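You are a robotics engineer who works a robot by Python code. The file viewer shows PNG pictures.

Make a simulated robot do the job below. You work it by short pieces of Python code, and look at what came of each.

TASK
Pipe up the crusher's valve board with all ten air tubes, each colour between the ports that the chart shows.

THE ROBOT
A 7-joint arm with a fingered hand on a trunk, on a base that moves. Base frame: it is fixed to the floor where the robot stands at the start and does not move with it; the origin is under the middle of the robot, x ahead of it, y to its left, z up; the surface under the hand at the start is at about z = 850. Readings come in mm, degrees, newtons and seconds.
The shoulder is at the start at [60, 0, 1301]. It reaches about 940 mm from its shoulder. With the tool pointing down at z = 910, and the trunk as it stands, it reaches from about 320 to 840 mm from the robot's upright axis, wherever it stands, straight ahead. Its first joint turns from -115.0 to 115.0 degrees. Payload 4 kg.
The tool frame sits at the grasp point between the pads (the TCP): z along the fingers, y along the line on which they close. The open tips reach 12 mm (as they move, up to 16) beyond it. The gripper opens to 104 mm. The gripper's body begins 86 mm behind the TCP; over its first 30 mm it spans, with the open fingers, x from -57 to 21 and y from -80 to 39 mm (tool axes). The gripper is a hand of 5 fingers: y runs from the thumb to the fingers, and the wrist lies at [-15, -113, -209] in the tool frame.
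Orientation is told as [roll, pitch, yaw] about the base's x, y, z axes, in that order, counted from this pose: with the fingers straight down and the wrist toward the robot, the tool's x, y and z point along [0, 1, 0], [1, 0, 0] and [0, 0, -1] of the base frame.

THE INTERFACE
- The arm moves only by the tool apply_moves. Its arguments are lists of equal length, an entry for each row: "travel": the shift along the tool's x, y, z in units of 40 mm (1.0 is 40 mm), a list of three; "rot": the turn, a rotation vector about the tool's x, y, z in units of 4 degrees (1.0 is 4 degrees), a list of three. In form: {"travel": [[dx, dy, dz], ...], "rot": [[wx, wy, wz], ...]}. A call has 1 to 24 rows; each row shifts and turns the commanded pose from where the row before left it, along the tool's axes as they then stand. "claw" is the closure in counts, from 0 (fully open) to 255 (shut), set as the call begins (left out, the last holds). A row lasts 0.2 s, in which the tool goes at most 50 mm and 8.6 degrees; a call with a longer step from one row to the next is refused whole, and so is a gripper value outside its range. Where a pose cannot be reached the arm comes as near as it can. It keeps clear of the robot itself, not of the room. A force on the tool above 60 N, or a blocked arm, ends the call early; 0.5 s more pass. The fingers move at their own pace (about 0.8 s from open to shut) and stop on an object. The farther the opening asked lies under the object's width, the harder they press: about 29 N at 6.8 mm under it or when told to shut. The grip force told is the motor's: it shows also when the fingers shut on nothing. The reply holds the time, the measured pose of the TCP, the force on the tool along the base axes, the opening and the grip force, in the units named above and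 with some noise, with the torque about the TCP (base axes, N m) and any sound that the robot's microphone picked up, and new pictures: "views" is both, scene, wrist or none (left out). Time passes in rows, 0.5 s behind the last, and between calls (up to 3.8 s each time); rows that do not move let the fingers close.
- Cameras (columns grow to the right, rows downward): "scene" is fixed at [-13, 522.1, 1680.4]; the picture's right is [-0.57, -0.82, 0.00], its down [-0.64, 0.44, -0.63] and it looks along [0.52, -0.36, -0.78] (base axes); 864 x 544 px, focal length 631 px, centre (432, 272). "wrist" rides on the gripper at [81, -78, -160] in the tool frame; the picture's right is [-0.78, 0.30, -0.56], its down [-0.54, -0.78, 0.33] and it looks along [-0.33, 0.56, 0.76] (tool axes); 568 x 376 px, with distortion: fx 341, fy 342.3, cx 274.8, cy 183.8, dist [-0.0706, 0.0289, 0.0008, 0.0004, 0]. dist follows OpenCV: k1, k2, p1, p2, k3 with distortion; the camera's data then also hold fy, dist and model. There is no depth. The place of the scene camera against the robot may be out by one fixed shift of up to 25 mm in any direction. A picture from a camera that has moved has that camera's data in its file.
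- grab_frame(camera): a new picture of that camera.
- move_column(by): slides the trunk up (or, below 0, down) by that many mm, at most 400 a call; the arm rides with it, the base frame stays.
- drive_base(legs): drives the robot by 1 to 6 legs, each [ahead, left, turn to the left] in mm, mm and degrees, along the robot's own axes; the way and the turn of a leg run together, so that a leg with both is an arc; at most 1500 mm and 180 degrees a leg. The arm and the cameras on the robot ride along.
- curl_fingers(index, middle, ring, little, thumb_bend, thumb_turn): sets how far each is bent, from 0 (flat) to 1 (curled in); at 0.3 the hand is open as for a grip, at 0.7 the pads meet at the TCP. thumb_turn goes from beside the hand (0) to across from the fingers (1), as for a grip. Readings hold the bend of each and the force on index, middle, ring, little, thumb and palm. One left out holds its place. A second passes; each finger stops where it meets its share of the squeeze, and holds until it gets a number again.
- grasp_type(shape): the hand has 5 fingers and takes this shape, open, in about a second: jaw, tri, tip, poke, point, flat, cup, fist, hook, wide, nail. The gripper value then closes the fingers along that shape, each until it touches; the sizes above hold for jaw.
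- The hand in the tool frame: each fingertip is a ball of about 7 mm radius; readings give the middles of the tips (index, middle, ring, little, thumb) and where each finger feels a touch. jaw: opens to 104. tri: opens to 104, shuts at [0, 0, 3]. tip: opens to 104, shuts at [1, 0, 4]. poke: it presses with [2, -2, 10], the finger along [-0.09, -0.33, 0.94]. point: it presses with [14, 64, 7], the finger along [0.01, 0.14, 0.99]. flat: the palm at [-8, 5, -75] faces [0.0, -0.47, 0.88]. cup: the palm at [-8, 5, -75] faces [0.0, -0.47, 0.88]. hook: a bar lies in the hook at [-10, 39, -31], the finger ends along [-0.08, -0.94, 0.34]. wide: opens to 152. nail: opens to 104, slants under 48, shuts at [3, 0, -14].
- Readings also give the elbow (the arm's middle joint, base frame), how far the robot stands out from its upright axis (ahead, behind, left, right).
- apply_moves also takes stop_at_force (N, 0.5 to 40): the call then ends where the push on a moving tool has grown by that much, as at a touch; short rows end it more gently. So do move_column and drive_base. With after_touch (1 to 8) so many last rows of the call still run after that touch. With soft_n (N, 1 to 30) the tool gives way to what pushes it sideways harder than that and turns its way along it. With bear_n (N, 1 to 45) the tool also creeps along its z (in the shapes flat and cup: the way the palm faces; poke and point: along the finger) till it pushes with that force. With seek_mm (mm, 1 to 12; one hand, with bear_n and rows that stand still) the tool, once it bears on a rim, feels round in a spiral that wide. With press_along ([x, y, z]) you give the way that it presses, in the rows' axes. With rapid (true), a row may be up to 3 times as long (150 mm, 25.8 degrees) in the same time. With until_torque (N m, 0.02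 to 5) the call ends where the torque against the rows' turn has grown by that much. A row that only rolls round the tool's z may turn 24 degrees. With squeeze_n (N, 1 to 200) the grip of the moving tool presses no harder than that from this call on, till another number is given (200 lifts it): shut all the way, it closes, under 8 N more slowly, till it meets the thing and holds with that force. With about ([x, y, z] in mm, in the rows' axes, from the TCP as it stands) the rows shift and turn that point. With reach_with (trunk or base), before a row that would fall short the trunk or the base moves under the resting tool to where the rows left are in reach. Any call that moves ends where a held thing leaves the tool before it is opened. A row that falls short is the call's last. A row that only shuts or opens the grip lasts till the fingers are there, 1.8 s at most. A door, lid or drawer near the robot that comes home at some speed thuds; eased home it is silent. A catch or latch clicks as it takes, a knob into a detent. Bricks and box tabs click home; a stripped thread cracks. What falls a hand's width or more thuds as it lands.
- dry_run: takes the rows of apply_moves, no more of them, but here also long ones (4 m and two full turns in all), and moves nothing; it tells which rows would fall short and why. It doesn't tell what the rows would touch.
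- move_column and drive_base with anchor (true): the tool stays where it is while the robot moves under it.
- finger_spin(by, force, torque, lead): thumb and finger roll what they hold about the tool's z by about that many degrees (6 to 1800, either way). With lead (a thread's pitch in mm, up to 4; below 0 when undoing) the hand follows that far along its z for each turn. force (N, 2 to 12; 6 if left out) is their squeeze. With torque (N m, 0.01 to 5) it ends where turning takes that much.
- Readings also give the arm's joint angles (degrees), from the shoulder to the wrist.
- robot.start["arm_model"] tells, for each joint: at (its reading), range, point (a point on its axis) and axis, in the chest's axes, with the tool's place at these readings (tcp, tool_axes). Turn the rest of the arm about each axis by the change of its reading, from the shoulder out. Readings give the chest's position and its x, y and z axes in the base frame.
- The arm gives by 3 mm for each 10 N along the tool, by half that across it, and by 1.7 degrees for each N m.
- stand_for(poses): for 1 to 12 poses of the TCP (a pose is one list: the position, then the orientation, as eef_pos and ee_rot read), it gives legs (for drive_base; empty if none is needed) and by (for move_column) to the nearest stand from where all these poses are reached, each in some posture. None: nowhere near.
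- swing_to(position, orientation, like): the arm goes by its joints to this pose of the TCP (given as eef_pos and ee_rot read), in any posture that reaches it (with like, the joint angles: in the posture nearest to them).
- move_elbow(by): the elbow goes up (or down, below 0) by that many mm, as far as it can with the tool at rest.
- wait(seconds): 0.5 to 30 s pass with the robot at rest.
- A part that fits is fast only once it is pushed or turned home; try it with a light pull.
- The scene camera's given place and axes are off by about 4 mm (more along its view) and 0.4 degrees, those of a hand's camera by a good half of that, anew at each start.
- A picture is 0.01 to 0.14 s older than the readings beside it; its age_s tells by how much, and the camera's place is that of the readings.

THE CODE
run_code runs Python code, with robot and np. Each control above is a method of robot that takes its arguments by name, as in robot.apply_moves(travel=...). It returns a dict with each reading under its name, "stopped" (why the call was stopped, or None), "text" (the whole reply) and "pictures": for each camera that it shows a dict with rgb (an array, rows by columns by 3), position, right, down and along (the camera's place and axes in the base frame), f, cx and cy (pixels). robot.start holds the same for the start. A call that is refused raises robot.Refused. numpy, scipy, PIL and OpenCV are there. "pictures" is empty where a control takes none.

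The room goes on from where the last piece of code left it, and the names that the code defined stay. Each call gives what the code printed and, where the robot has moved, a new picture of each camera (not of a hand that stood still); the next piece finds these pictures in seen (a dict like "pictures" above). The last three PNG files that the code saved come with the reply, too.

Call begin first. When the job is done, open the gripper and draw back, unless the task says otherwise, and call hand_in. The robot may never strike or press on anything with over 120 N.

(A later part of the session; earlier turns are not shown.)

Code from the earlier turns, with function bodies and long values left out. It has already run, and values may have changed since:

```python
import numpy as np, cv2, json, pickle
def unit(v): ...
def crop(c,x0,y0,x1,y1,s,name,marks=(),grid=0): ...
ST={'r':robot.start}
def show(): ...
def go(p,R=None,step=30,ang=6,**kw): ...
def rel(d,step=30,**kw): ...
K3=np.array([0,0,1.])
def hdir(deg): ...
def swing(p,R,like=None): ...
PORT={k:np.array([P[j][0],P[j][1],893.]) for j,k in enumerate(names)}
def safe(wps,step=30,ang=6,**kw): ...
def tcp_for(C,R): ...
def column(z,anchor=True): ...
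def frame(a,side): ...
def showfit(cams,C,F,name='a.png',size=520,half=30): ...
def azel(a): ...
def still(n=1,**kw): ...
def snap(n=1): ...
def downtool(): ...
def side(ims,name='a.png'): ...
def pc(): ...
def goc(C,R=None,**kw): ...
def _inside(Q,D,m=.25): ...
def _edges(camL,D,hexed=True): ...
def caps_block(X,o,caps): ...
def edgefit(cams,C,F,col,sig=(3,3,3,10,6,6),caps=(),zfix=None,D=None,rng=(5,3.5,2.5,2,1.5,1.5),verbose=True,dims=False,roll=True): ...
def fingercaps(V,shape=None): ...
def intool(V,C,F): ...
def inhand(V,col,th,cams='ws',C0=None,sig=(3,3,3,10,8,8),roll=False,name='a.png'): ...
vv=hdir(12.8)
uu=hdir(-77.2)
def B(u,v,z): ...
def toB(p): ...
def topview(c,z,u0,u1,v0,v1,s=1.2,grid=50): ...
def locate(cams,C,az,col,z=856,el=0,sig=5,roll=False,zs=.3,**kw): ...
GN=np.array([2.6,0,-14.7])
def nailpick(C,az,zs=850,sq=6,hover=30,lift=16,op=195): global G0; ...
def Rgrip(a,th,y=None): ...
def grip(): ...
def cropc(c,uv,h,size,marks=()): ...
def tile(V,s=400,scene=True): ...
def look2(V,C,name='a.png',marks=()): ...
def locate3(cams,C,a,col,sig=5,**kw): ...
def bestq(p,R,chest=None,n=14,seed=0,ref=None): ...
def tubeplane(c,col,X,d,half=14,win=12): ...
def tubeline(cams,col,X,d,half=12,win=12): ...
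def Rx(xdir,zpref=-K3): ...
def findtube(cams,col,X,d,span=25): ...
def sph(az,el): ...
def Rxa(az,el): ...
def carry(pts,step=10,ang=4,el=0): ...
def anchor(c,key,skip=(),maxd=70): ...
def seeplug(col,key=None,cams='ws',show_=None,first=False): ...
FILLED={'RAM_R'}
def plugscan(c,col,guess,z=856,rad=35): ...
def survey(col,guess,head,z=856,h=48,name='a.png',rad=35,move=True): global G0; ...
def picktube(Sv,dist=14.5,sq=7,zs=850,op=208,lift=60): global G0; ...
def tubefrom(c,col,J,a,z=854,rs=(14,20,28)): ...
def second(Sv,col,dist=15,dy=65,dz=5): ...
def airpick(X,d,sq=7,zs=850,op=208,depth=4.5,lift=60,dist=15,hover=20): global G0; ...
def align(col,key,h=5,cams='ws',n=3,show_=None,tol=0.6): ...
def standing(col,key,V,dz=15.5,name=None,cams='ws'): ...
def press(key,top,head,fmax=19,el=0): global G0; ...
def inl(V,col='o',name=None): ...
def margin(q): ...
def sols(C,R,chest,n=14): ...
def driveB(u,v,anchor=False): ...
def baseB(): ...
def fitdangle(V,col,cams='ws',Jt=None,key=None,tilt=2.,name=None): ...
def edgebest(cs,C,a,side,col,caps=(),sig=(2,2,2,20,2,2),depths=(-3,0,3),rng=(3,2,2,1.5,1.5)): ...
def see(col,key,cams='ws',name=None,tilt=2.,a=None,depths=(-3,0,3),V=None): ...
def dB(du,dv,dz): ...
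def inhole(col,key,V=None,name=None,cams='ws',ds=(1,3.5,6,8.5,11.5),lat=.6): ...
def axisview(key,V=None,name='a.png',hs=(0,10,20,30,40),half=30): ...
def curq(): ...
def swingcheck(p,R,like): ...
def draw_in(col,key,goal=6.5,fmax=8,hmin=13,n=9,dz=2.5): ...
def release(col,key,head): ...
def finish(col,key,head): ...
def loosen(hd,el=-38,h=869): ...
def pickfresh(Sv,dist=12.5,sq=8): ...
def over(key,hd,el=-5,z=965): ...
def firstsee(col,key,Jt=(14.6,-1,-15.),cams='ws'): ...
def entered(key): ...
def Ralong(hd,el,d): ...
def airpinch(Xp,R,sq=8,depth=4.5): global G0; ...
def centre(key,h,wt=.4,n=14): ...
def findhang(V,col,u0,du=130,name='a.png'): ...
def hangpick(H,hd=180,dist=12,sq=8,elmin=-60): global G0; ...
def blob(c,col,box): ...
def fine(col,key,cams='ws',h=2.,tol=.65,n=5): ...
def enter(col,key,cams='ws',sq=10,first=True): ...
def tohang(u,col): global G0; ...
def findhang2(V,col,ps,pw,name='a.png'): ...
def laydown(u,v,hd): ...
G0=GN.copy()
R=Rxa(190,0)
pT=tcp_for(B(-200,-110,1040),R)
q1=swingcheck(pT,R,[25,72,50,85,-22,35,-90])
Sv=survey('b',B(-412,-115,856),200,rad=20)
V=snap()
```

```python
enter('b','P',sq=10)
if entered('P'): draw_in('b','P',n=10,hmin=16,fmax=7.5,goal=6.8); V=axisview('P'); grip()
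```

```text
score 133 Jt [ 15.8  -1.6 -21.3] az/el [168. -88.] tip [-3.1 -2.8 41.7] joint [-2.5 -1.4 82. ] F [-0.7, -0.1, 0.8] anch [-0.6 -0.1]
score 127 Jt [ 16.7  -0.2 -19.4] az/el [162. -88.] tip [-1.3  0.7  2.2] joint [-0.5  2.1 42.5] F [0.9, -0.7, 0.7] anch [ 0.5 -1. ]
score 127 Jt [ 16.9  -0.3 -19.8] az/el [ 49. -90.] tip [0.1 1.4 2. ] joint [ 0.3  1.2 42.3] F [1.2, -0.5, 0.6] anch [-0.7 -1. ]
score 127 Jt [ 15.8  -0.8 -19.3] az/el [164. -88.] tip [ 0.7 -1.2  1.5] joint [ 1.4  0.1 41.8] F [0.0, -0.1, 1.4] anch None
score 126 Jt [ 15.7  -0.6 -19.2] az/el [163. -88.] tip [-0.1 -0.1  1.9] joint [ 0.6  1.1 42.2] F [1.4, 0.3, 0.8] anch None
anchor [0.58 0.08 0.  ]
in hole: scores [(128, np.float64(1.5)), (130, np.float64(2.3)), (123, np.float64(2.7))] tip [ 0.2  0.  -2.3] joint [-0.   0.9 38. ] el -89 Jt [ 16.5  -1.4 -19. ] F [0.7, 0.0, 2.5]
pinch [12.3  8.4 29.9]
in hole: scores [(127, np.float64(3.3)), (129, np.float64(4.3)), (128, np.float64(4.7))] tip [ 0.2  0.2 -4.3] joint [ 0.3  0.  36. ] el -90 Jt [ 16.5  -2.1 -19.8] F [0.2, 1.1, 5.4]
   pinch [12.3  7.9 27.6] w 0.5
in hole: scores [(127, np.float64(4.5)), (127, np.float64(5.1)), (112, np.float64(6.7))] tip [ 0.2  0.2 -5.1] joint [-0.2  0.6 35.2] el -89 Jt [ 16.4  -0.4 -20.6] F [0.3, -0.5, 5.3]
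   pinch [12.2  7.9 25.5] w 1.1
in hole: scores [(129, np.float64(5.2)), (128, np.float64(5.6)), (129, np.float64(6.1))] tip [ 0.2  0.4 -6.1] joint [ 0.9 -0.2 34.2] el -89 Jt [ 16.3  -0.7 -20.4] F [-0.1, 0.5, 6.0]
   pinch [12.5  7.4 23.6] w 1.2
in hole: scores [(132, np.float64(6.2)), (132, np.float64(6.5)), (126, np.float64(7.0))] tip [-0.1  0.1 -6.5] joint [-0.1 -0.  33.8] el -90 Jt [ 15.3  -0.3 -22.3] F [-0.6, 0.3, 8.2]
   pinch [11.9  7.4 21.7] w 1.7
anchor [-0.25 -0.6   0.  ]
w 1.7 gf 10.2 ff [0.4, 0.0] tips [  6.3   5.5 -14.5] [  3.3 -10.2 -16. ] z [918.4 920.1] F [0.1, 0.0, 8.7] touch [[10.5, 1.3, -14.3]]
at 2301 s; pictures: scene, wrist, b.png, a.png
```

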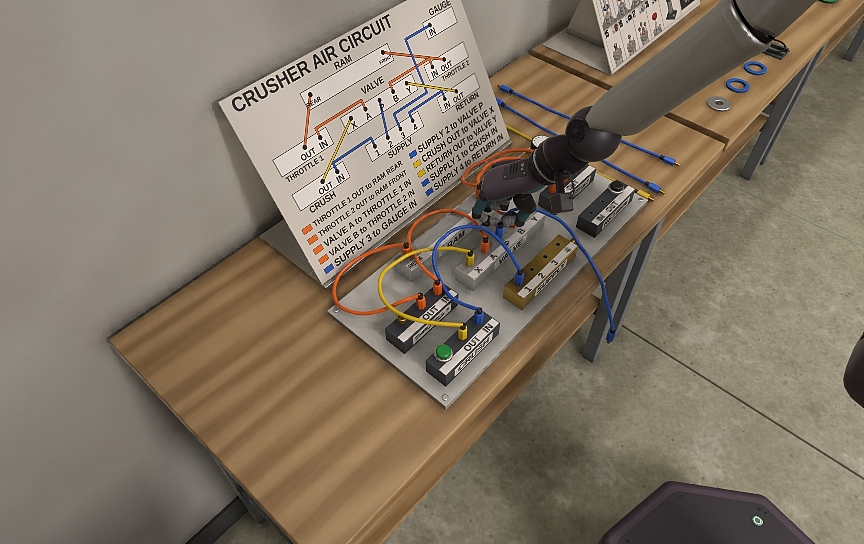

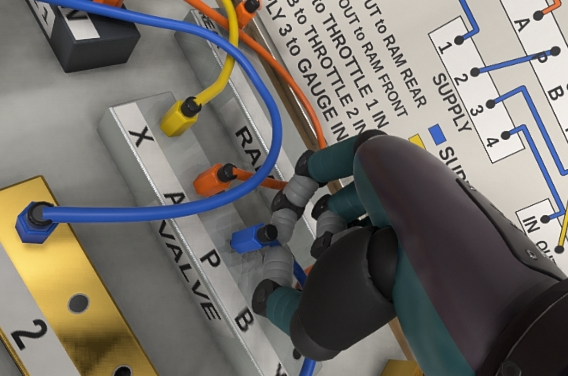

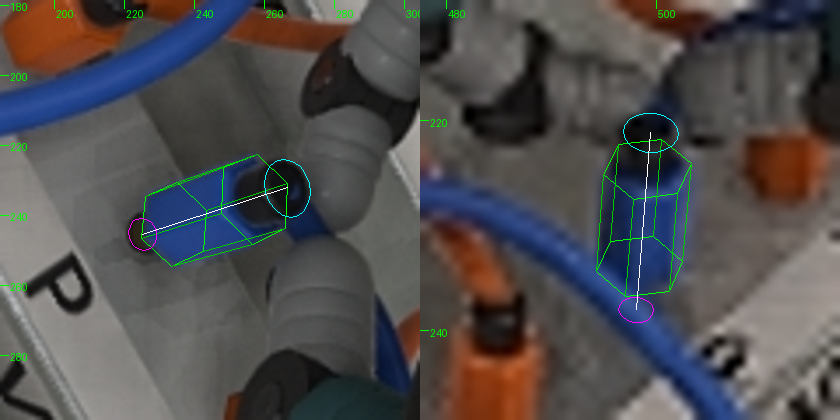

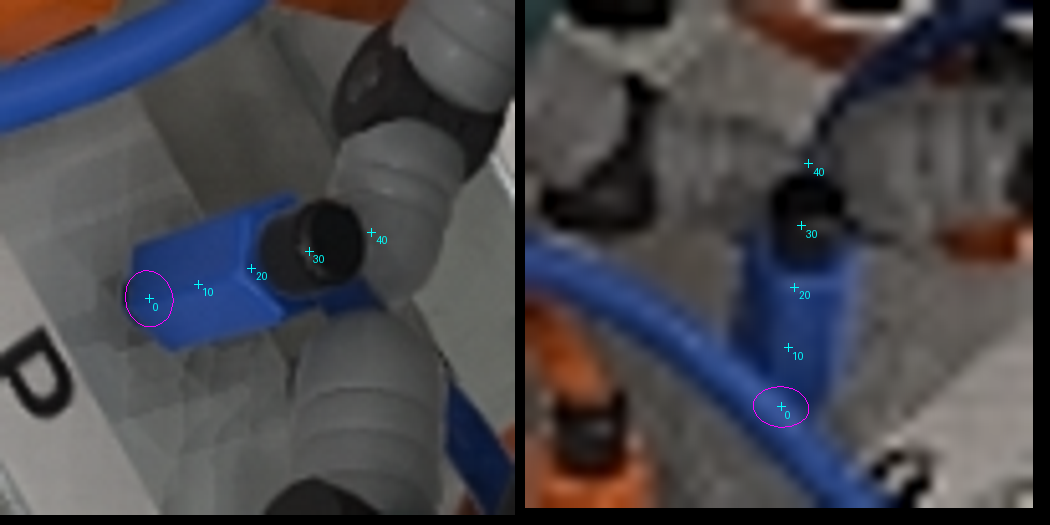

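```python
if finish('b','P',133): H=tohang(90,'b')
```

```text
standing score 97 centre [ 1.58  0.53 16.95] top [ 1.44 -1.03 35.39] az/el [  7.7 -85.2]
STOPPED: stopped in row 17: the force on the tool changed by as much as was asked; the commanded pose now lies on the r
F [-1.9, 0.2, 3.2] z 40.420994810399975
F [-1.4, -0.7, 21.3] z 38.81709193992117
no snap heard
standing score 87 centre [ 0.48  0.86 11.78] top [-0.4  -0.1  30.24] az/el [330.3 -86. ]
['A', 'B', 'CI', 'CO', 'RAM_F', 'RAM_R', 'S1', 'T1I', 'T1O', 'T2I', 'T2O', 'X']
at 2325 s; pictures: scene, wrist, a.png, b.png
```

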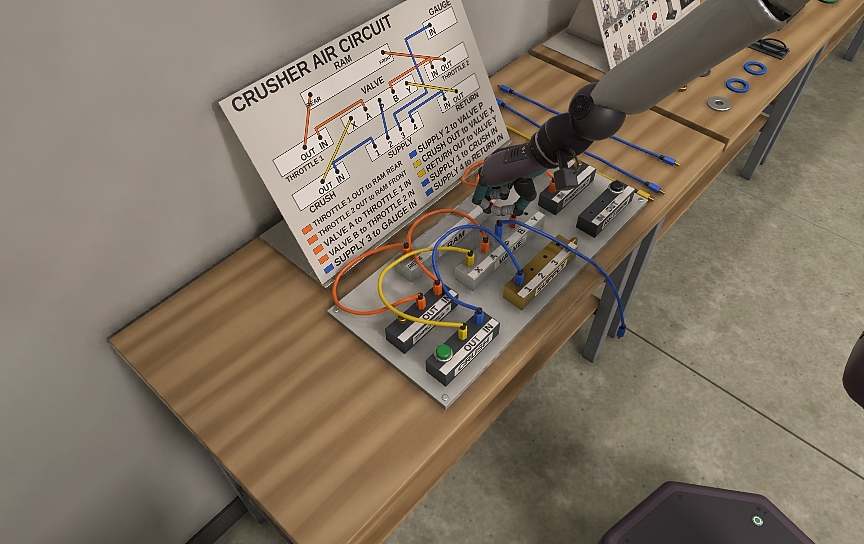

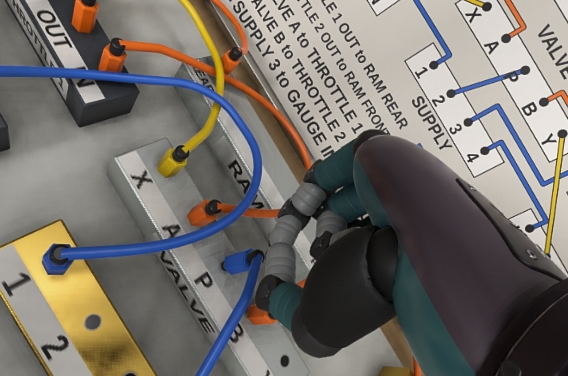

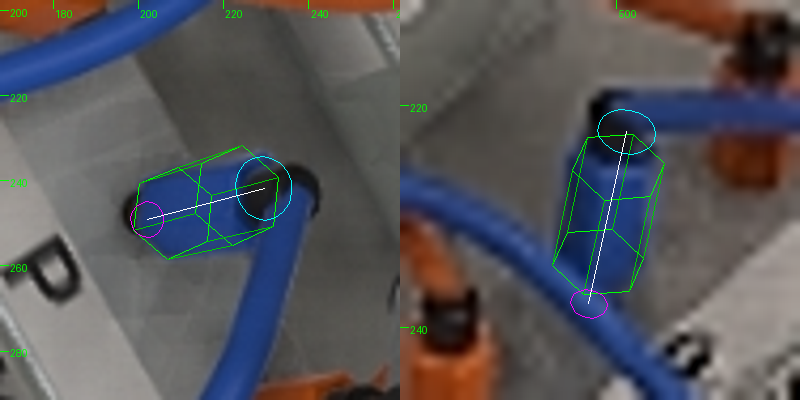

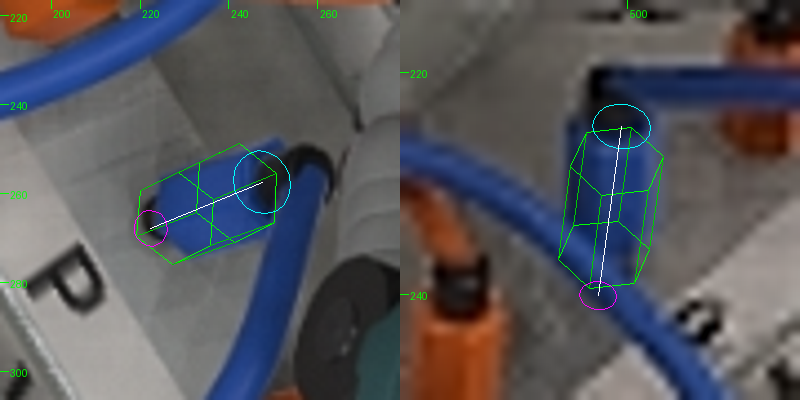

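```python
rel(-hdir(133)*12+[0,0,3],step=5); still(3); V=axisview('P')
src='''
def leaning(col,key,V,name='b.png',cams='ws'):
    w,o=anchor(V['w'],key,skip=(key,),maxd=130); cs=[w]+([V['s']] if 's' in cams else []); res=[]
    for d in (4,7,11):
        for t in [(0,0)]+[(7*np.cos(a),7*np.sin(a)) for a in np.radians(np.arange(0,360,60))]:
            if d==11 and t!=(0,0): continue
            a=unit(-K3-np.radians(t[0])*uu-np.radians(t[1])*vv)
            C,F=edgefit(cs,PORT[key]-a*(21.8-d),frame(a,uu),col,sig=(1.5,.7,.7,25,3,3),rng=(3,2,1.5,1.5),verbose=False,caps=fingercaps(V)[:2]); res.append((ST['score'],C,F))
    s,C,F=max(res,key=lambda t:t[0]); J=C-F[:,0]*18.5; tip=C+F[:,0]*21.8; ST['score']=s
    print('lean: score %.0f'%s,'tip',(toB(tip)-toB(PORT[key])).round(1),'top',(toB(J)-toB(PORT[key])).round(1),'el %.0f'%azel(F[:,0])[1])
    if name: showfit([w,V['s']],C,F,name,size=420,half=34)
    return C,F,J
'''
open('lib29.py','w').write(src); exec(src)
C,F,J=leaning('b','P',V)
```

```text
anchor [ 0.21 -0.61  0.  ]
lean: score 122 tip [ 0.2 -0.3 -4.3] top [ 2.4  3.6 35.7] el -84
at 2327 s; pictures: scene, wrist, a.png, b.png
```

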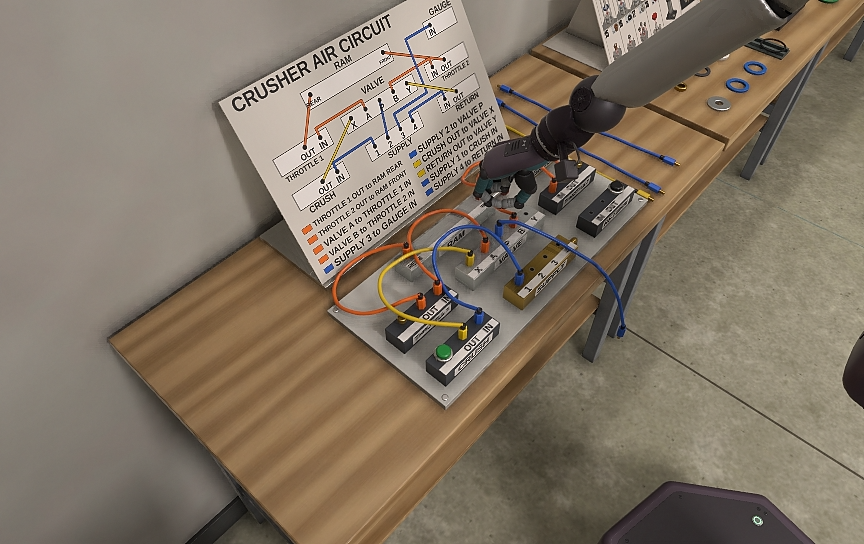

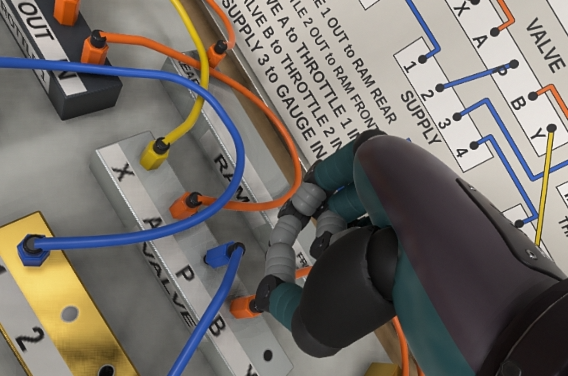

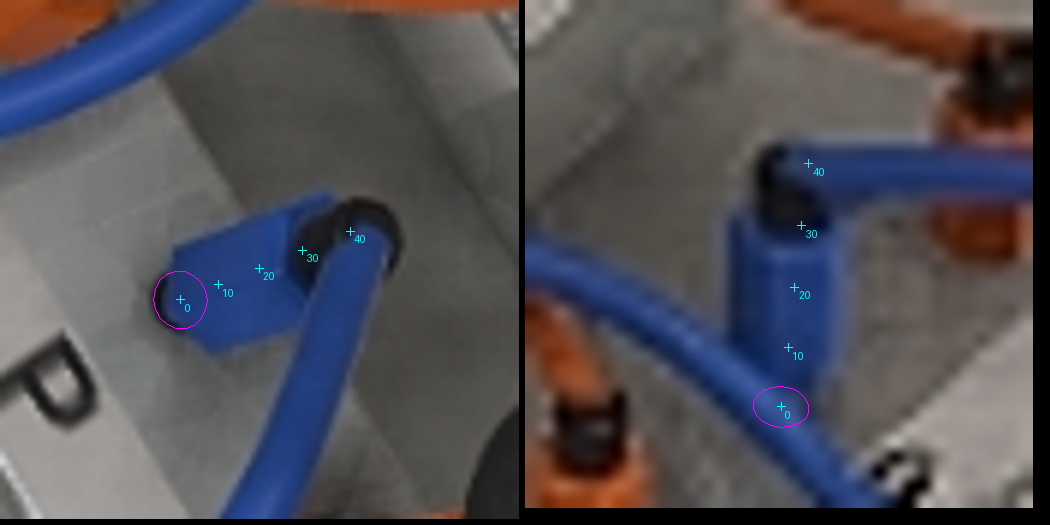

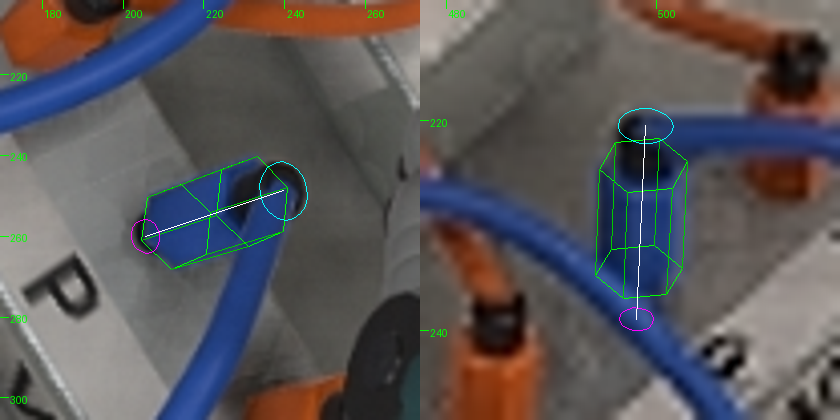

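```python
src='''
def press(key,top,head,fmax=19,el=0):
    global G0
    still(5,claw=255,squeeze_n=8); t=np.array(ST['r']['fingertips']); G0=(t[0]+t[4])/2
    R=Rxa(head,el); goc(top+[0,0,22],R,step=10); goc(top+[0,0,13],R,step=4); heard=False
    off=(top-PORT[key])*[1,1,0]
    if np.linalg.norm(off)>2:
        r=go(tcp_for(top+[0,0,3],R),R,step=1.0,stop_at_force=4); r=still(4,bear_n=4,press_along=downtool()); print('touch F',r['contact_force'],'z',pc()[2]-893)
        r=rel(-off*1.1,step=.8); print('upright F',r['contact_force']); off=-.1*off
    tgt=PORT[key]+[0,0,27.]+.3*off
    r=go(tcp_for(tgt,R),R,step=1.0,stop_at_force=fmax); heard|='snap' in r['text']; print('F',r['contact_force'],'z',pc()[2]-893)
    r=still(3); heard|='snap' in r['text']
    if not heard:
        r=still(6,bear_n=fmax+3,press_along=downtool()); heard|='snap' in r['text']; print('F',r['contact_force'],'z',pc()[2]-893)
    print('SNAP' if heard else 'no snap heard')
    rel([0,0,10],step=3); rel([0,0,22],step=10)
    if heard: FILLED.add(key)
    return heard
def release(col,key,head):
    still(5,claw=222); rel(-hdir(head)*5+[0,0,4],step=3); rel([0,0,34],step=8); still(2)
    V=snap(); C,F,J=leaning(col,key,V,name='a.png'); tip=C+F[:,0]*21.8
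    ok=ST['score']>85 and np.linalg.norm((tip-PORT[key])[:2])<2.2 and azel(F[:,0])[1]<-79
    return ok,J
def finish(col,key,head):
    ok,J=release(col,key,head)
    if not ok: print('NOT STANDING?'); return False
    h=press(key,J,head); V=snap(); leaning(col,key,V); print(sorted(FILLED)); return h
'''
open('lib30.py','w').write(src); exec(src)
press('P',J,133); V=snap(); leaning('b','P',V); print(sorted(FILLED))
```

```text
STOPPED: stopped in row 10: the force on the tool changed by as much as was asked; the commanded pose now lies on the r
touch F [0.1, 0.4, 4.1] z 41.88410814212932
upright F [-0.2, 0.8, 3.8]
NOTE: heard: snap
F [0.0, -1.1, 18.7] z 34.80483318356619
SNAP
lean: score 117 tip [  0.1   0.4 -11.7] top [-0.9 -0.4 28.6] el -88
['A', 'B', 'CI', 'CO', 'P', 'RAM_F', 'RAM_R', 'S1', 'T1I', 'T1O', 'T2I', 'T2O', 'X']
at 2344 s; pictures: scene, wrist, b.png
```

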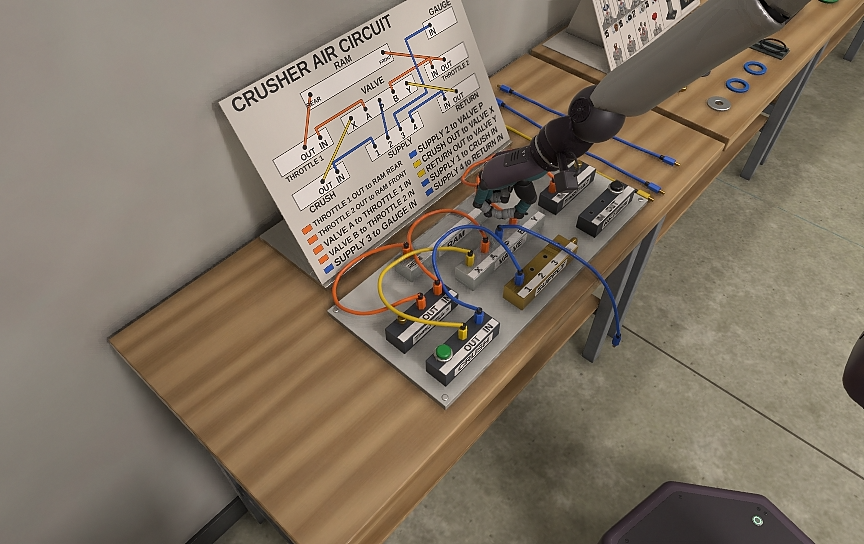

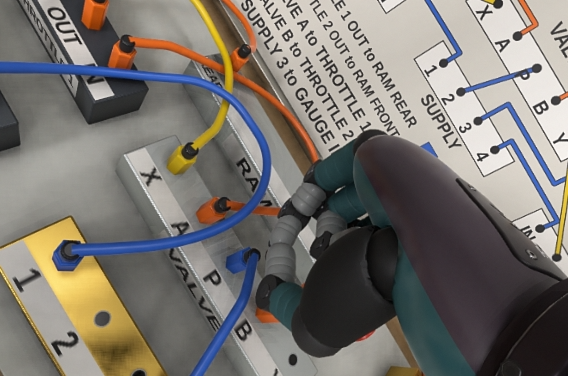

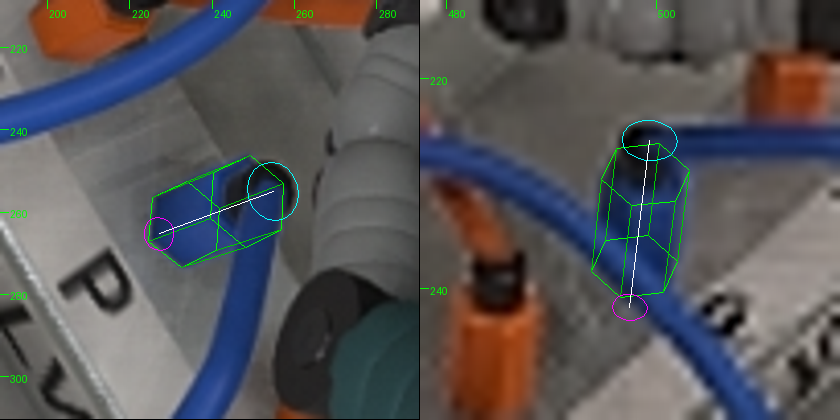

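```python
H=tohang(95,'b')
```

```text
q1 [ 36.  70.  51.  96. -18.  29. -94.] err 0.0 min [   2. -110. 1024.  133.  -10.] max [  20.  -60. 1032.  185.    0.]
base [-173.3 -164.1    0.5] chest [-171.1, -163.8, 1321.0]
t 2355.4 p [323.5, -106.2, 920.0] rpy [-14.7, 0.1, 110.0] F [-0.4, 0.0, -0.1] T [0.0, 0.0, 0.0] w 20.3 gf 0.1 ff [0.0, 0.1, 0.1, 0.1, 0.0, 0.0] q [49.8, 69.2, 57.5, 100.4, -22.2, 40.6, -109.9]
tube at [  93.35 -211.11  738.01] az/el [210.1 -73.7] n [9, 9] res [-0. -0.] sv [1.07 0.93]
hang: blob 0.31 score 104 joint [  95.5 -217.4  717. ]
at 2355 s; pictures: scene, wrist, a.png
```

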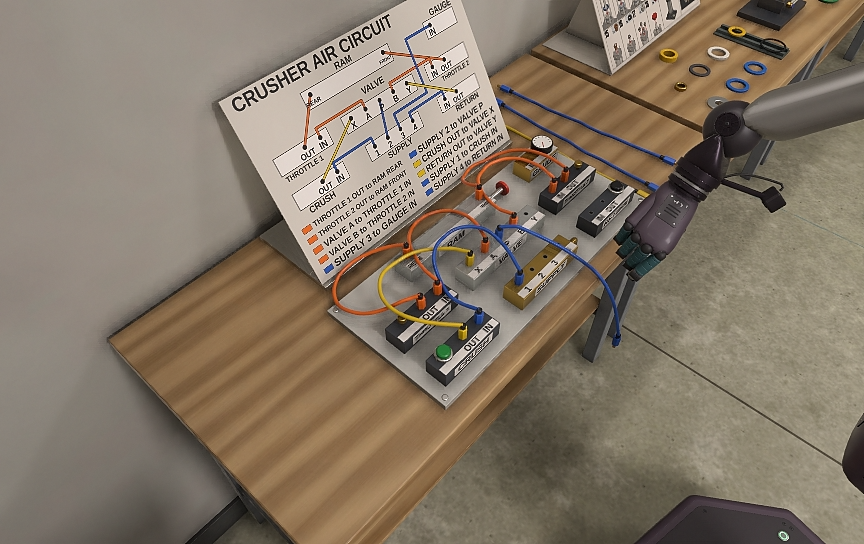

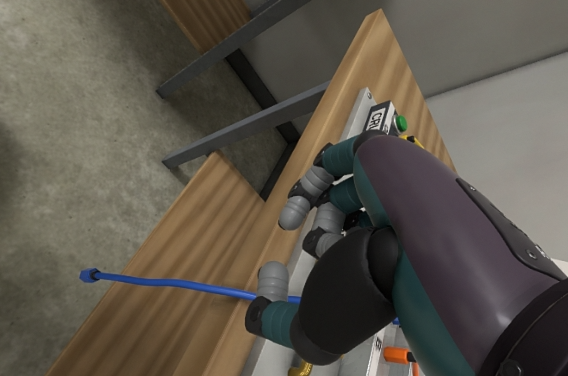

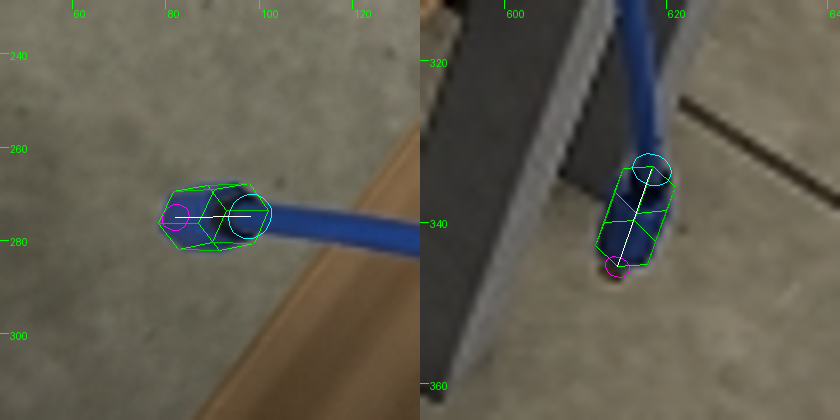

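```python
ok=hangpick(H,hd=182,dist=12); show()
if ok and ST['r']['gripper_width']<3:
    carry([(95,-255,850,182,-40),(70,-235,970,190,-15)],step=10); grip(); column(1320); driveB(10,-630,anchor=True)
    carry([(-20,-220,1020,205,-8),(-80,-170,1030,228,-5),(-55,-105,1020,230,-5),over('S2',215,z=975)],step=10); firstsee('b','S2',(16,-2,-11))
```

```text
tube at [  94.03 -212.18  736.28] az/el [211.2 -73.9] n [9, 7, 9] res [ 0.21 -0.09  0.77] sv [1.45 0.95 0.  ]
score 189 [  95.8 -216.8  716. ] moved [ 0.6 -0.1 -1. ]
err [0.2 0.8 0.3]
w 0.4 gf 8.5 ff [0.0, 0.0] tips [  4.9   5.2 -12.7] [  2.8 -10.2 -13.7] z [726.1 730.3] F [0.3, 1.1, 0.6] touch None
w 0.4 gf 7.8 ff [0.0, 0.1] tips [  6.1   4.7 -12.6] [  2.8 -10.2 -13.7] z [749.6 754.9] F [-0.3, 0.0, -0.3] touch None
t 2369.1 p [319.2, -129.2, 749.8] rpy [-59.9, 7.2, 95.9] F [0.5, -1.2, -0.6] T [-0.02, -0.02, -0.02] w 0.4 gf 7.8 ff [0.1, 0.1, 0.1, 0.0, 0.0, 0.0] q [70.7, 108.3, 42.2, 105.1, -75.5, -13.0, -122.5]
w 0.4 gf 8.2 ff [0.0, 0.1] tips [  6.1   4.7 -12.6] [  2.8 -10.2 -13.7] z [970.6 972.4] F [0.2, -0.3, 0.2] touch None
base [-104.6 -136.3    0.7] chest [-105.0, -138.2, 1316.8]
anchor [-0.42 -1.98  0.  ]
score 65 Jt [ 14.73  -2.33 -12.32] az/el [183.5 -83.8] tip-port(uvz) [ 0.62 -5.52 41.6 ] joint [ 1.33 -1.24 81.67]
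score 108 Jt [ 14.1  -1.2 -10.3] az/el [347. -89.] tip [ 0.4 -0.  39.4] joint [ 0.  -0.9 79.7] F [-0.1, 1.0, 0.0] anch [-0.4 -2. ]
w 0.4 gf 8.0 ff [0.1, 0.0] tips [  6.1   4.7 -12.6] [  2.8 -10.2 -13.7] z [975.7 977.1] F [-0.1, 1.0, 0.0] touch None
q [24.4, 84.4, 55.9, 72.5, -28.7, 58.2, -107.7]
at 2391 s; pictures: scene, wrist, b.png, a.png
```

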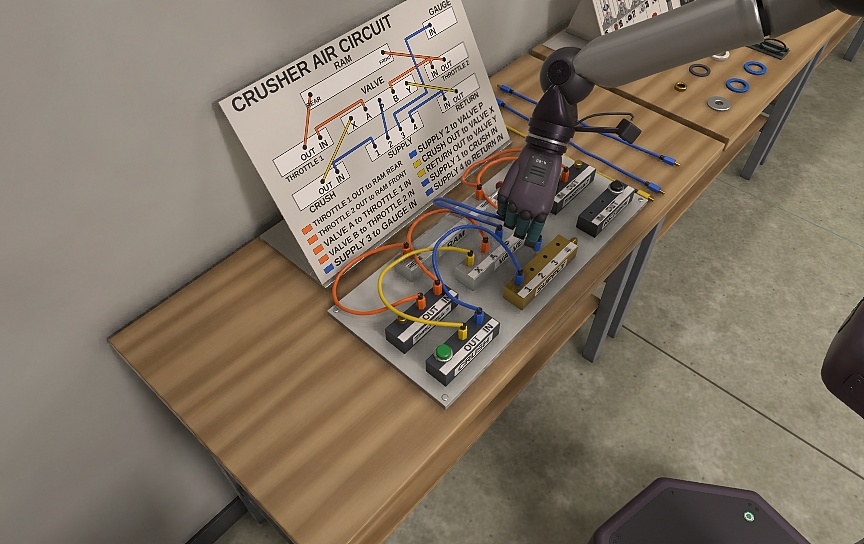

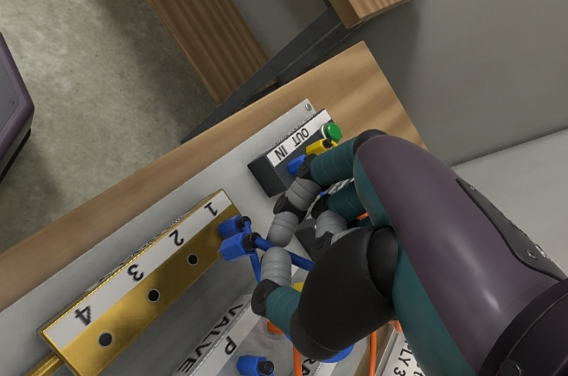

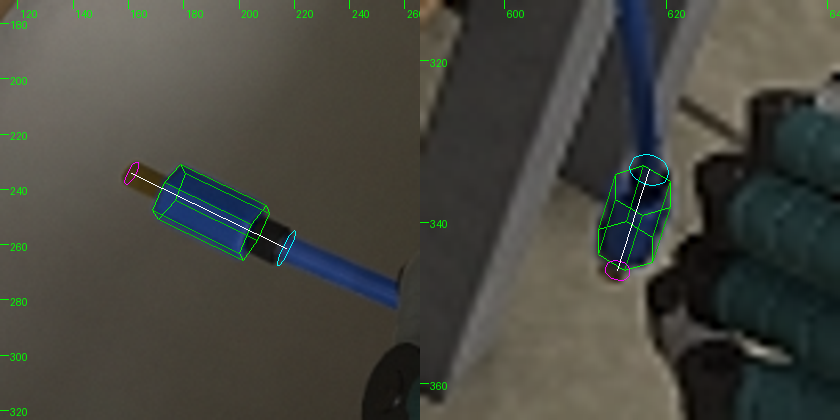

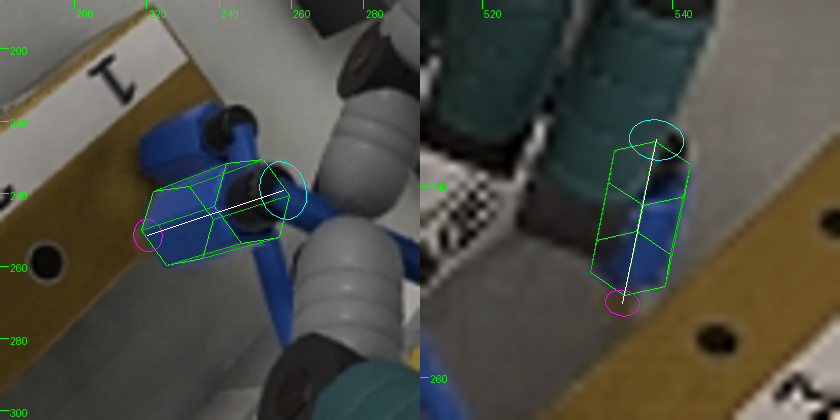

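```python
still(3,claw=255,squeeze_n=10); R=Rxa(198,-5); safe([(PORT['S2']+[0,0,52]-R@ST['Jt'],R)],step=5,ang=3); still(10); see('b','S2',tilt=3,name='a.png'); grip()
```

```text
score 123 Jt [ 15.7  -3.2 -11.3] az/el [223. -88.] tip [ 3.4 -1.7 12.8] joint [ 2.8 -0.7 53. ] F [-0.3, 0.6, 0.0] anch [-0.6 -1.7]
w 0.4 gf 10.3 ff [0.1, 0.1] tips [  8.8   5.2 -13.2] [  3.6 -10.3 -13.5] z [948.6 949.3] F [-0.3, 0.6, 0.0] touch None
at 2400 s; pictures: scene, wrist, a.png
```

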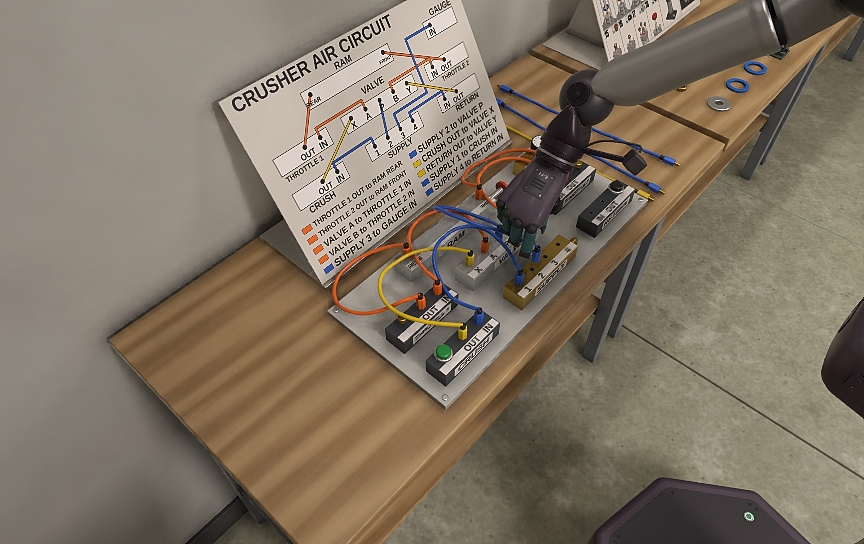

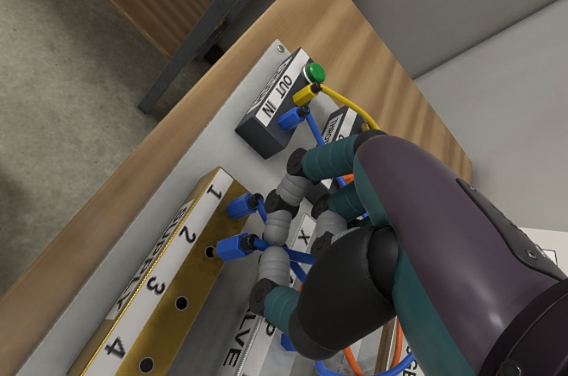

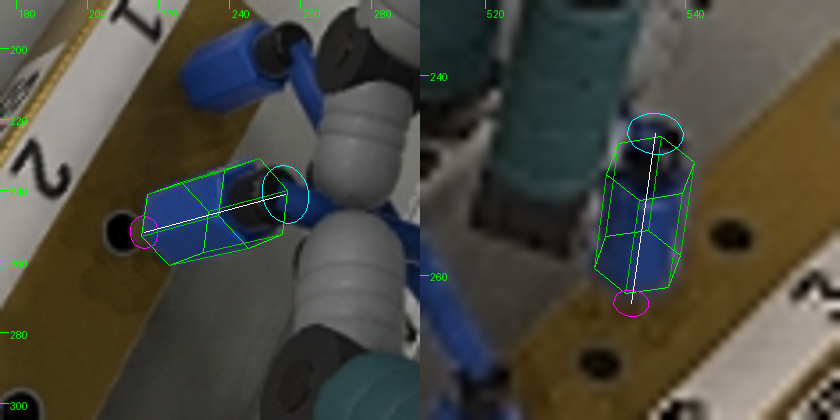

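```python
centre('S2',4,n=10); enter('b','S2',first=False)
if entered('S2'): draw_in('b','S2',n=10,hmin=20,fmax=8.5,goal=6.8); V=axisview('S2'); grip()
```

```text
score 127 Jt [ 16.9  -4.4 -10.7] az/el [ 76. -89.] tip [ 1.  -0.2  3.5] joint [ 1.4 -0.4 43.8] F [0.0, 0.5, 0.3] anch [-0.3 -0.8]
score 130 Jt [ 17.2  -4.  -10.5] az/el [ 74. -89.] tip [-0.3 -0.1  1.8] joint [ 0.2 -0.4 42.1] F [0.0, 0.2, -0.2] anch [ 0.1 -1. ]
anchor [-0.24 -1.77  0.  ]
in hole: scores [(117, np.float64(1.3)), (116, np.float64(1.6)), (113, np.float64(1.9))] tip [-0.1  0.  -1.3] joint [-0.7 -0.4 39. ] el -89 Jt [ 17.   -3.3 -12.2] F [0.8, 0.0, 1.1]
pinch [-4.9 13.8 38.5]
in hole: scores [(115, np.float64(2.0)), (115, np.float64(2.1)), (113, np.float64(2.4))] tip [-0.3  0.  -2. ] joint [-0.8 -0.2 38.3] el -89 Jt [ 16.9  -2.9 -12.9] F [1.0, -0.5, 2.3]
   pinch [-4.4 14.1 36.4] w 0.4
in hole: scores [(117, np.float64(2.8)), (116, np.float64(3.0)), (115, np.float64(3.2))] tip [-0.2  0.1 -2.8] joint [ 0.5  0.4 37.5] el -89 Jt [ 17.3  -2.9 -14.5] F [0.9, 0.0, 3.8]
   pinch [-3.7 14.4 34.2] w 0.4
in hole: scores [(120, np.float64(4.4)), (120, np.float64(4.5)), (119, np.float64(4.7))] tip [-0.1 -0.1 -4.4] joint [-0.3  0.6 35.9] el -89 Jt [ 17.3  -3.8 -14.5] F [0.1, 0.3, 3.5]
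   pinch [-4.3 14.4 32.1] w 0.4
in hole: scores [(116, np.float64(5.3)), (117, np.float64(5.5)), (115, np.float64(5.7))] tip [-0.1  0.1 -5.5] joint [-0.7  0.5 34.8] el -89 Jt [ 16.6  -3.9 -16.3] F [0.4, 0.4, 5.9]
   pinch [-4.4 14.  29.8] w 0.4
in hole: scores [(115, np.float64(6.0)), (114, np.float64(6.3)), (112, np.float64(6.6))] tip [-0.4  0.2 -6. ] joint [ 0.6 -0.7 34.3] el -88 Jt [ 16.7  -4.  -17.8] F [-0.3, -0.4, 6.8]
   pinch [-4.  13.7 27.6] w 0.4
in hole: scores [(121, np.float64(5.9)), (121, np.float64(6.1)), (87, np.float64(11.7))] tip [ 0.   0.1 -6.1] joint [-0.5  1.6 34.2] el -88 Jt [ 13.9  -3.2 -20. ] F [-0.4, 0.6, 8.4]
   pinch [-4.4 14.  25.3] w 0.4
in hole: scores [(121, np.float64(5.6)), (115, np.float64(5.8)), (86, np.float64(11.0))] tip [ 0.  -0.3 -5.6] joint [-0.9  1.7 34.7] el -87 Jt [ 13.5  -3.6 -20.3] F [1.8, -0.6, 10.0]
   pinch [-3.9 12.9 23.5] w 0.4
anchor [-0.61 -0.15  0.  ]
w 0.4 gf 10.2 ff [0.0, 0.0] tips [  4.    5.1 -12.4] [  1.8 -10.  -16.7] z [918.3 922.7] F [1.0, -0.2, 9.9] touch None
at 2420 s; pictures: scene, wrist, b.png, a.png
```

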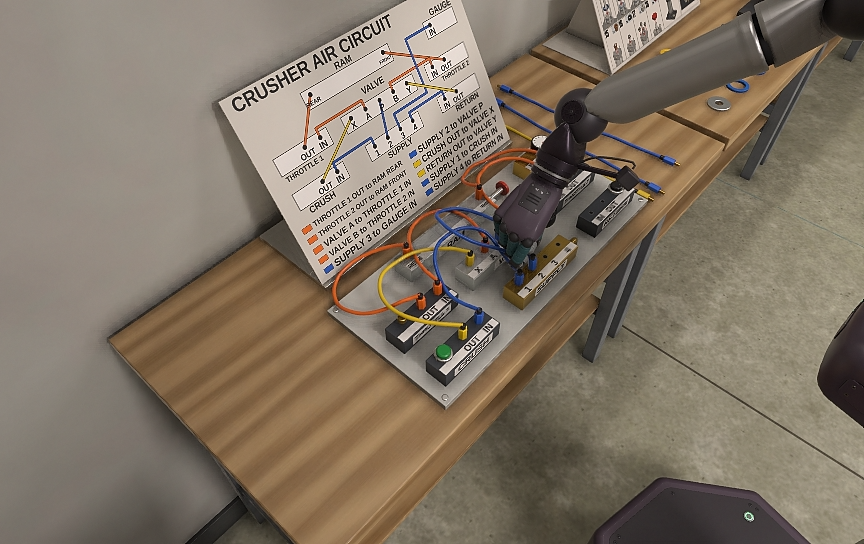

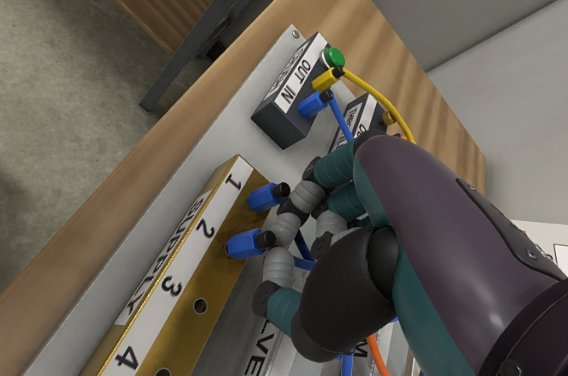

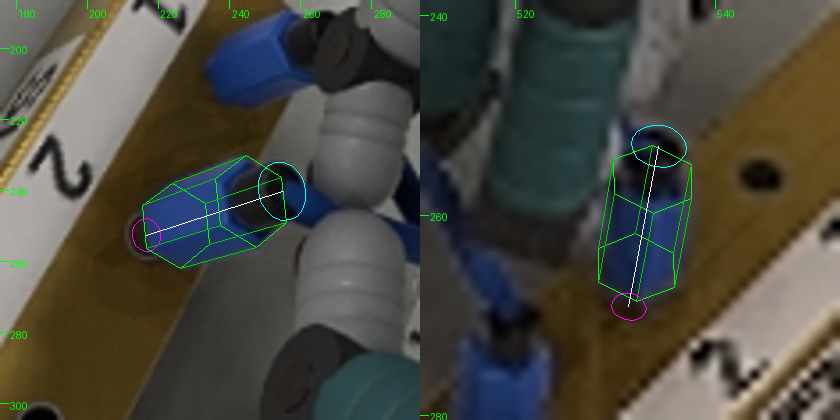

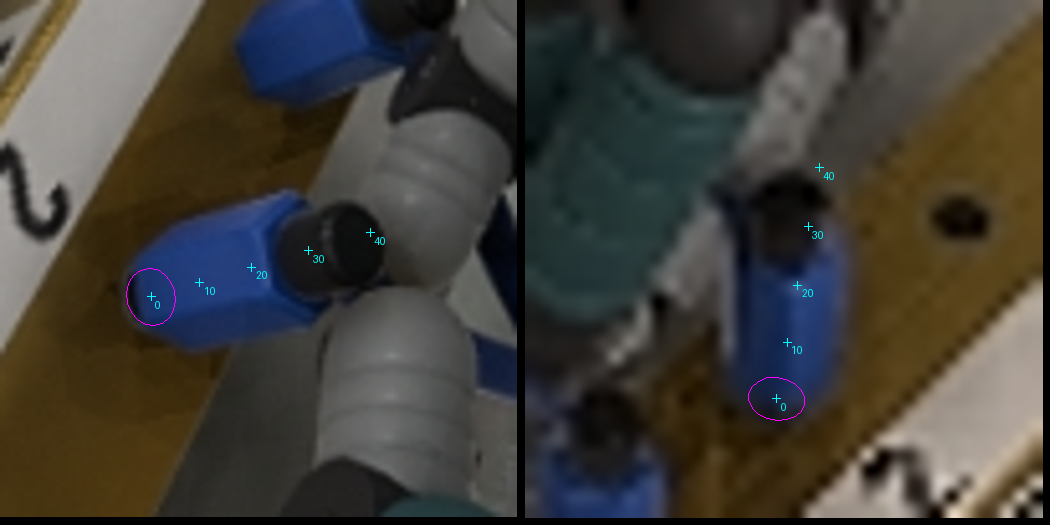

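```python
ok,J=release('b','S2',198)
if ok: press('S2',J,185); V=snap(); leaning('b','S2',V); print(sorted(FILLED))
```

```text
lean: score 127 tip [ 1.2 -0.7 -4.6] top [-2.   2.7 35.4] el -83
STOPPED: stopped in row 11: the force on the tool changed by as much as was asked; the commanded pose now lies on the r
touch F [-0.1, -0.6, 3.6] z 40.8657434615252
upright F [1.0, -0.3, 4.2]
NOTE: heard: snap
F [-1.2, -1.2, 19.0] z 35.14435010616455
SNAP
lean: score 126 tip [ -0.2   0.1 -10.8] top [ 0.3 -0.4 29.5] el -89
['A', 'B', 'CI', 'CO', 'P', 'RAM_F', 'RAM_R', 'S1', 'S2', 'T1I', 'T1O', 'T2I', 'T2O', 'X']
at 2442 s; pictures: scene, wrist, a.png, b.png
```

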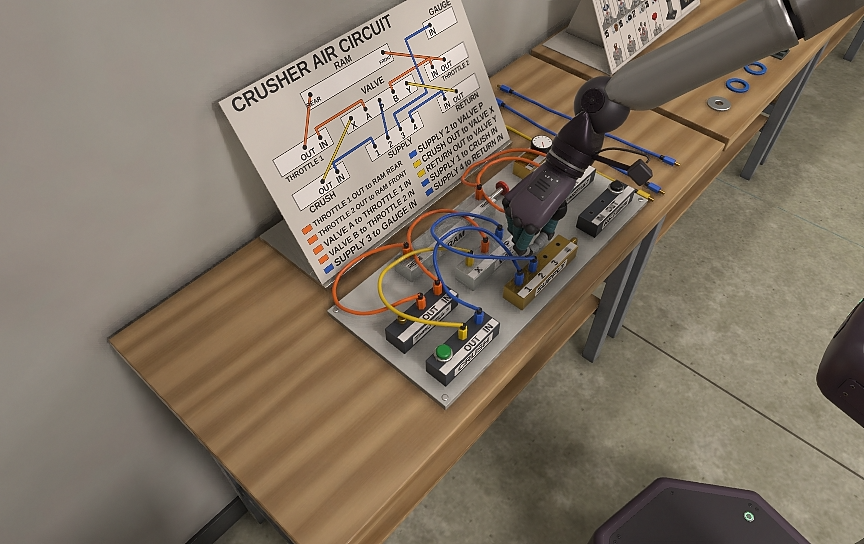

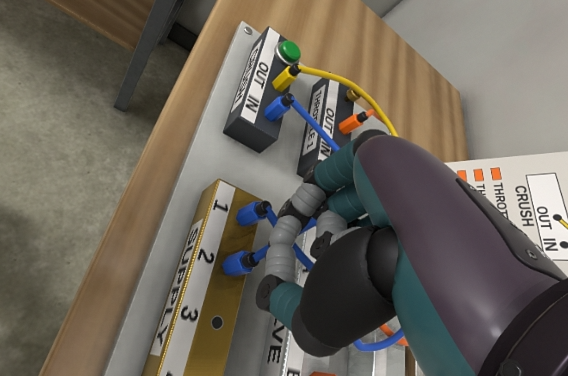

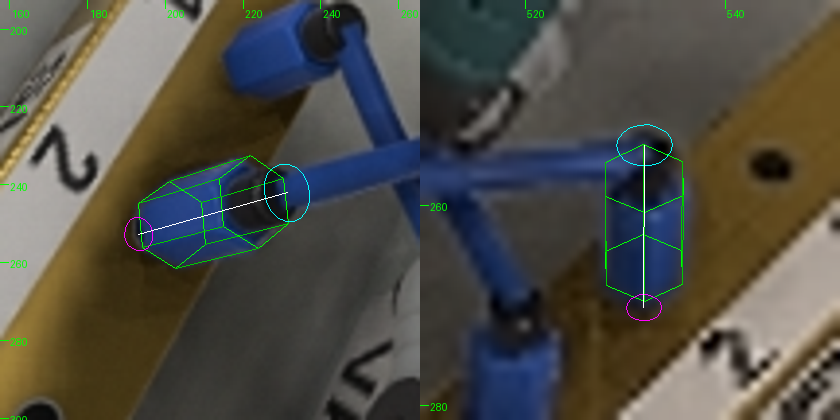

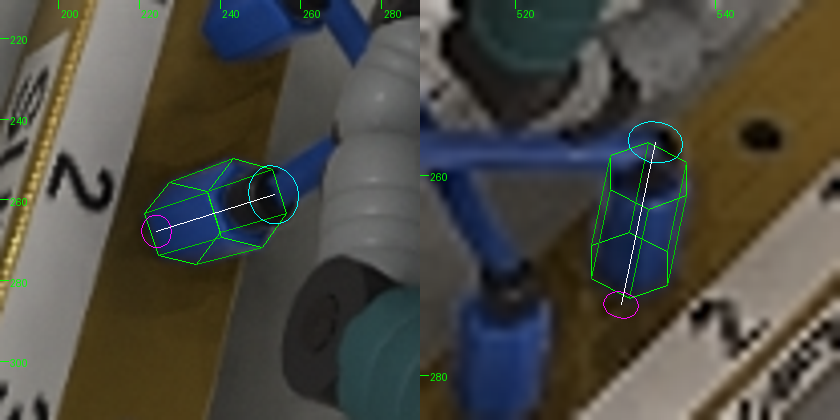

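```python
G0=GN.copy(); carry([(-10,-90,1030,180,0),(100,-40,1030,160,0)],step=20); driveB(150,-610); carry([(215,105,975,140,0)],step=20); still(2); V=snap(); show()
carry([(235,60,975,110,0)],step=15); still(2); V2=snap()
for g in (B(182,86,898),B(175,50,905),B(208,86,900)):
    X0=findtube([V['w'],V2['w'],V['s']],'o',g,vv,span=14); tubeline([V['w'],V2['w'],V['s']],'o',X0,vv,half=8,win=8)
topview(V['w'],896,130,260,20,150,6,20).save('a.png')
```

```text
base [ -48.8 -272.6    0.5] chest [-51.8, -271.2, 1307.1]
t 2449.0 p [660.4, -175.3, 960.5] rpy [-0.2, 0.1, 50.3] F [1.0, -0.2, 0.0] T [0.0, -0.01, 0.0] w 0.0 gf 7.7 ff [0.1, 0.1, 0.1, 0.1, 0.1, 0.0] q [20.0, 79.7, 39.9, 60.3, -12.5, 26.4, -57.0]
tube at [181.14  85.71 892.87] az/el [19.  -2.7] n [9, 9] res [-0. -0.] sv [1.41 0.11]
tube at [176.76  49.58 905.05] az/el [355.3 -17.1] n [9, 9, 9] res [ 0.3  -0.35  1.27] sv [1.56 0.76 0.01]
tube at [211.48  85.78 895.08] az/el [ 15.2 -13.5] n [9, 9, 6] res [ 0.06 -0.08 -0.37] sv [1.62 0.6  0.02]
at 2452 s; pictures: scene, wrist, a.png
```

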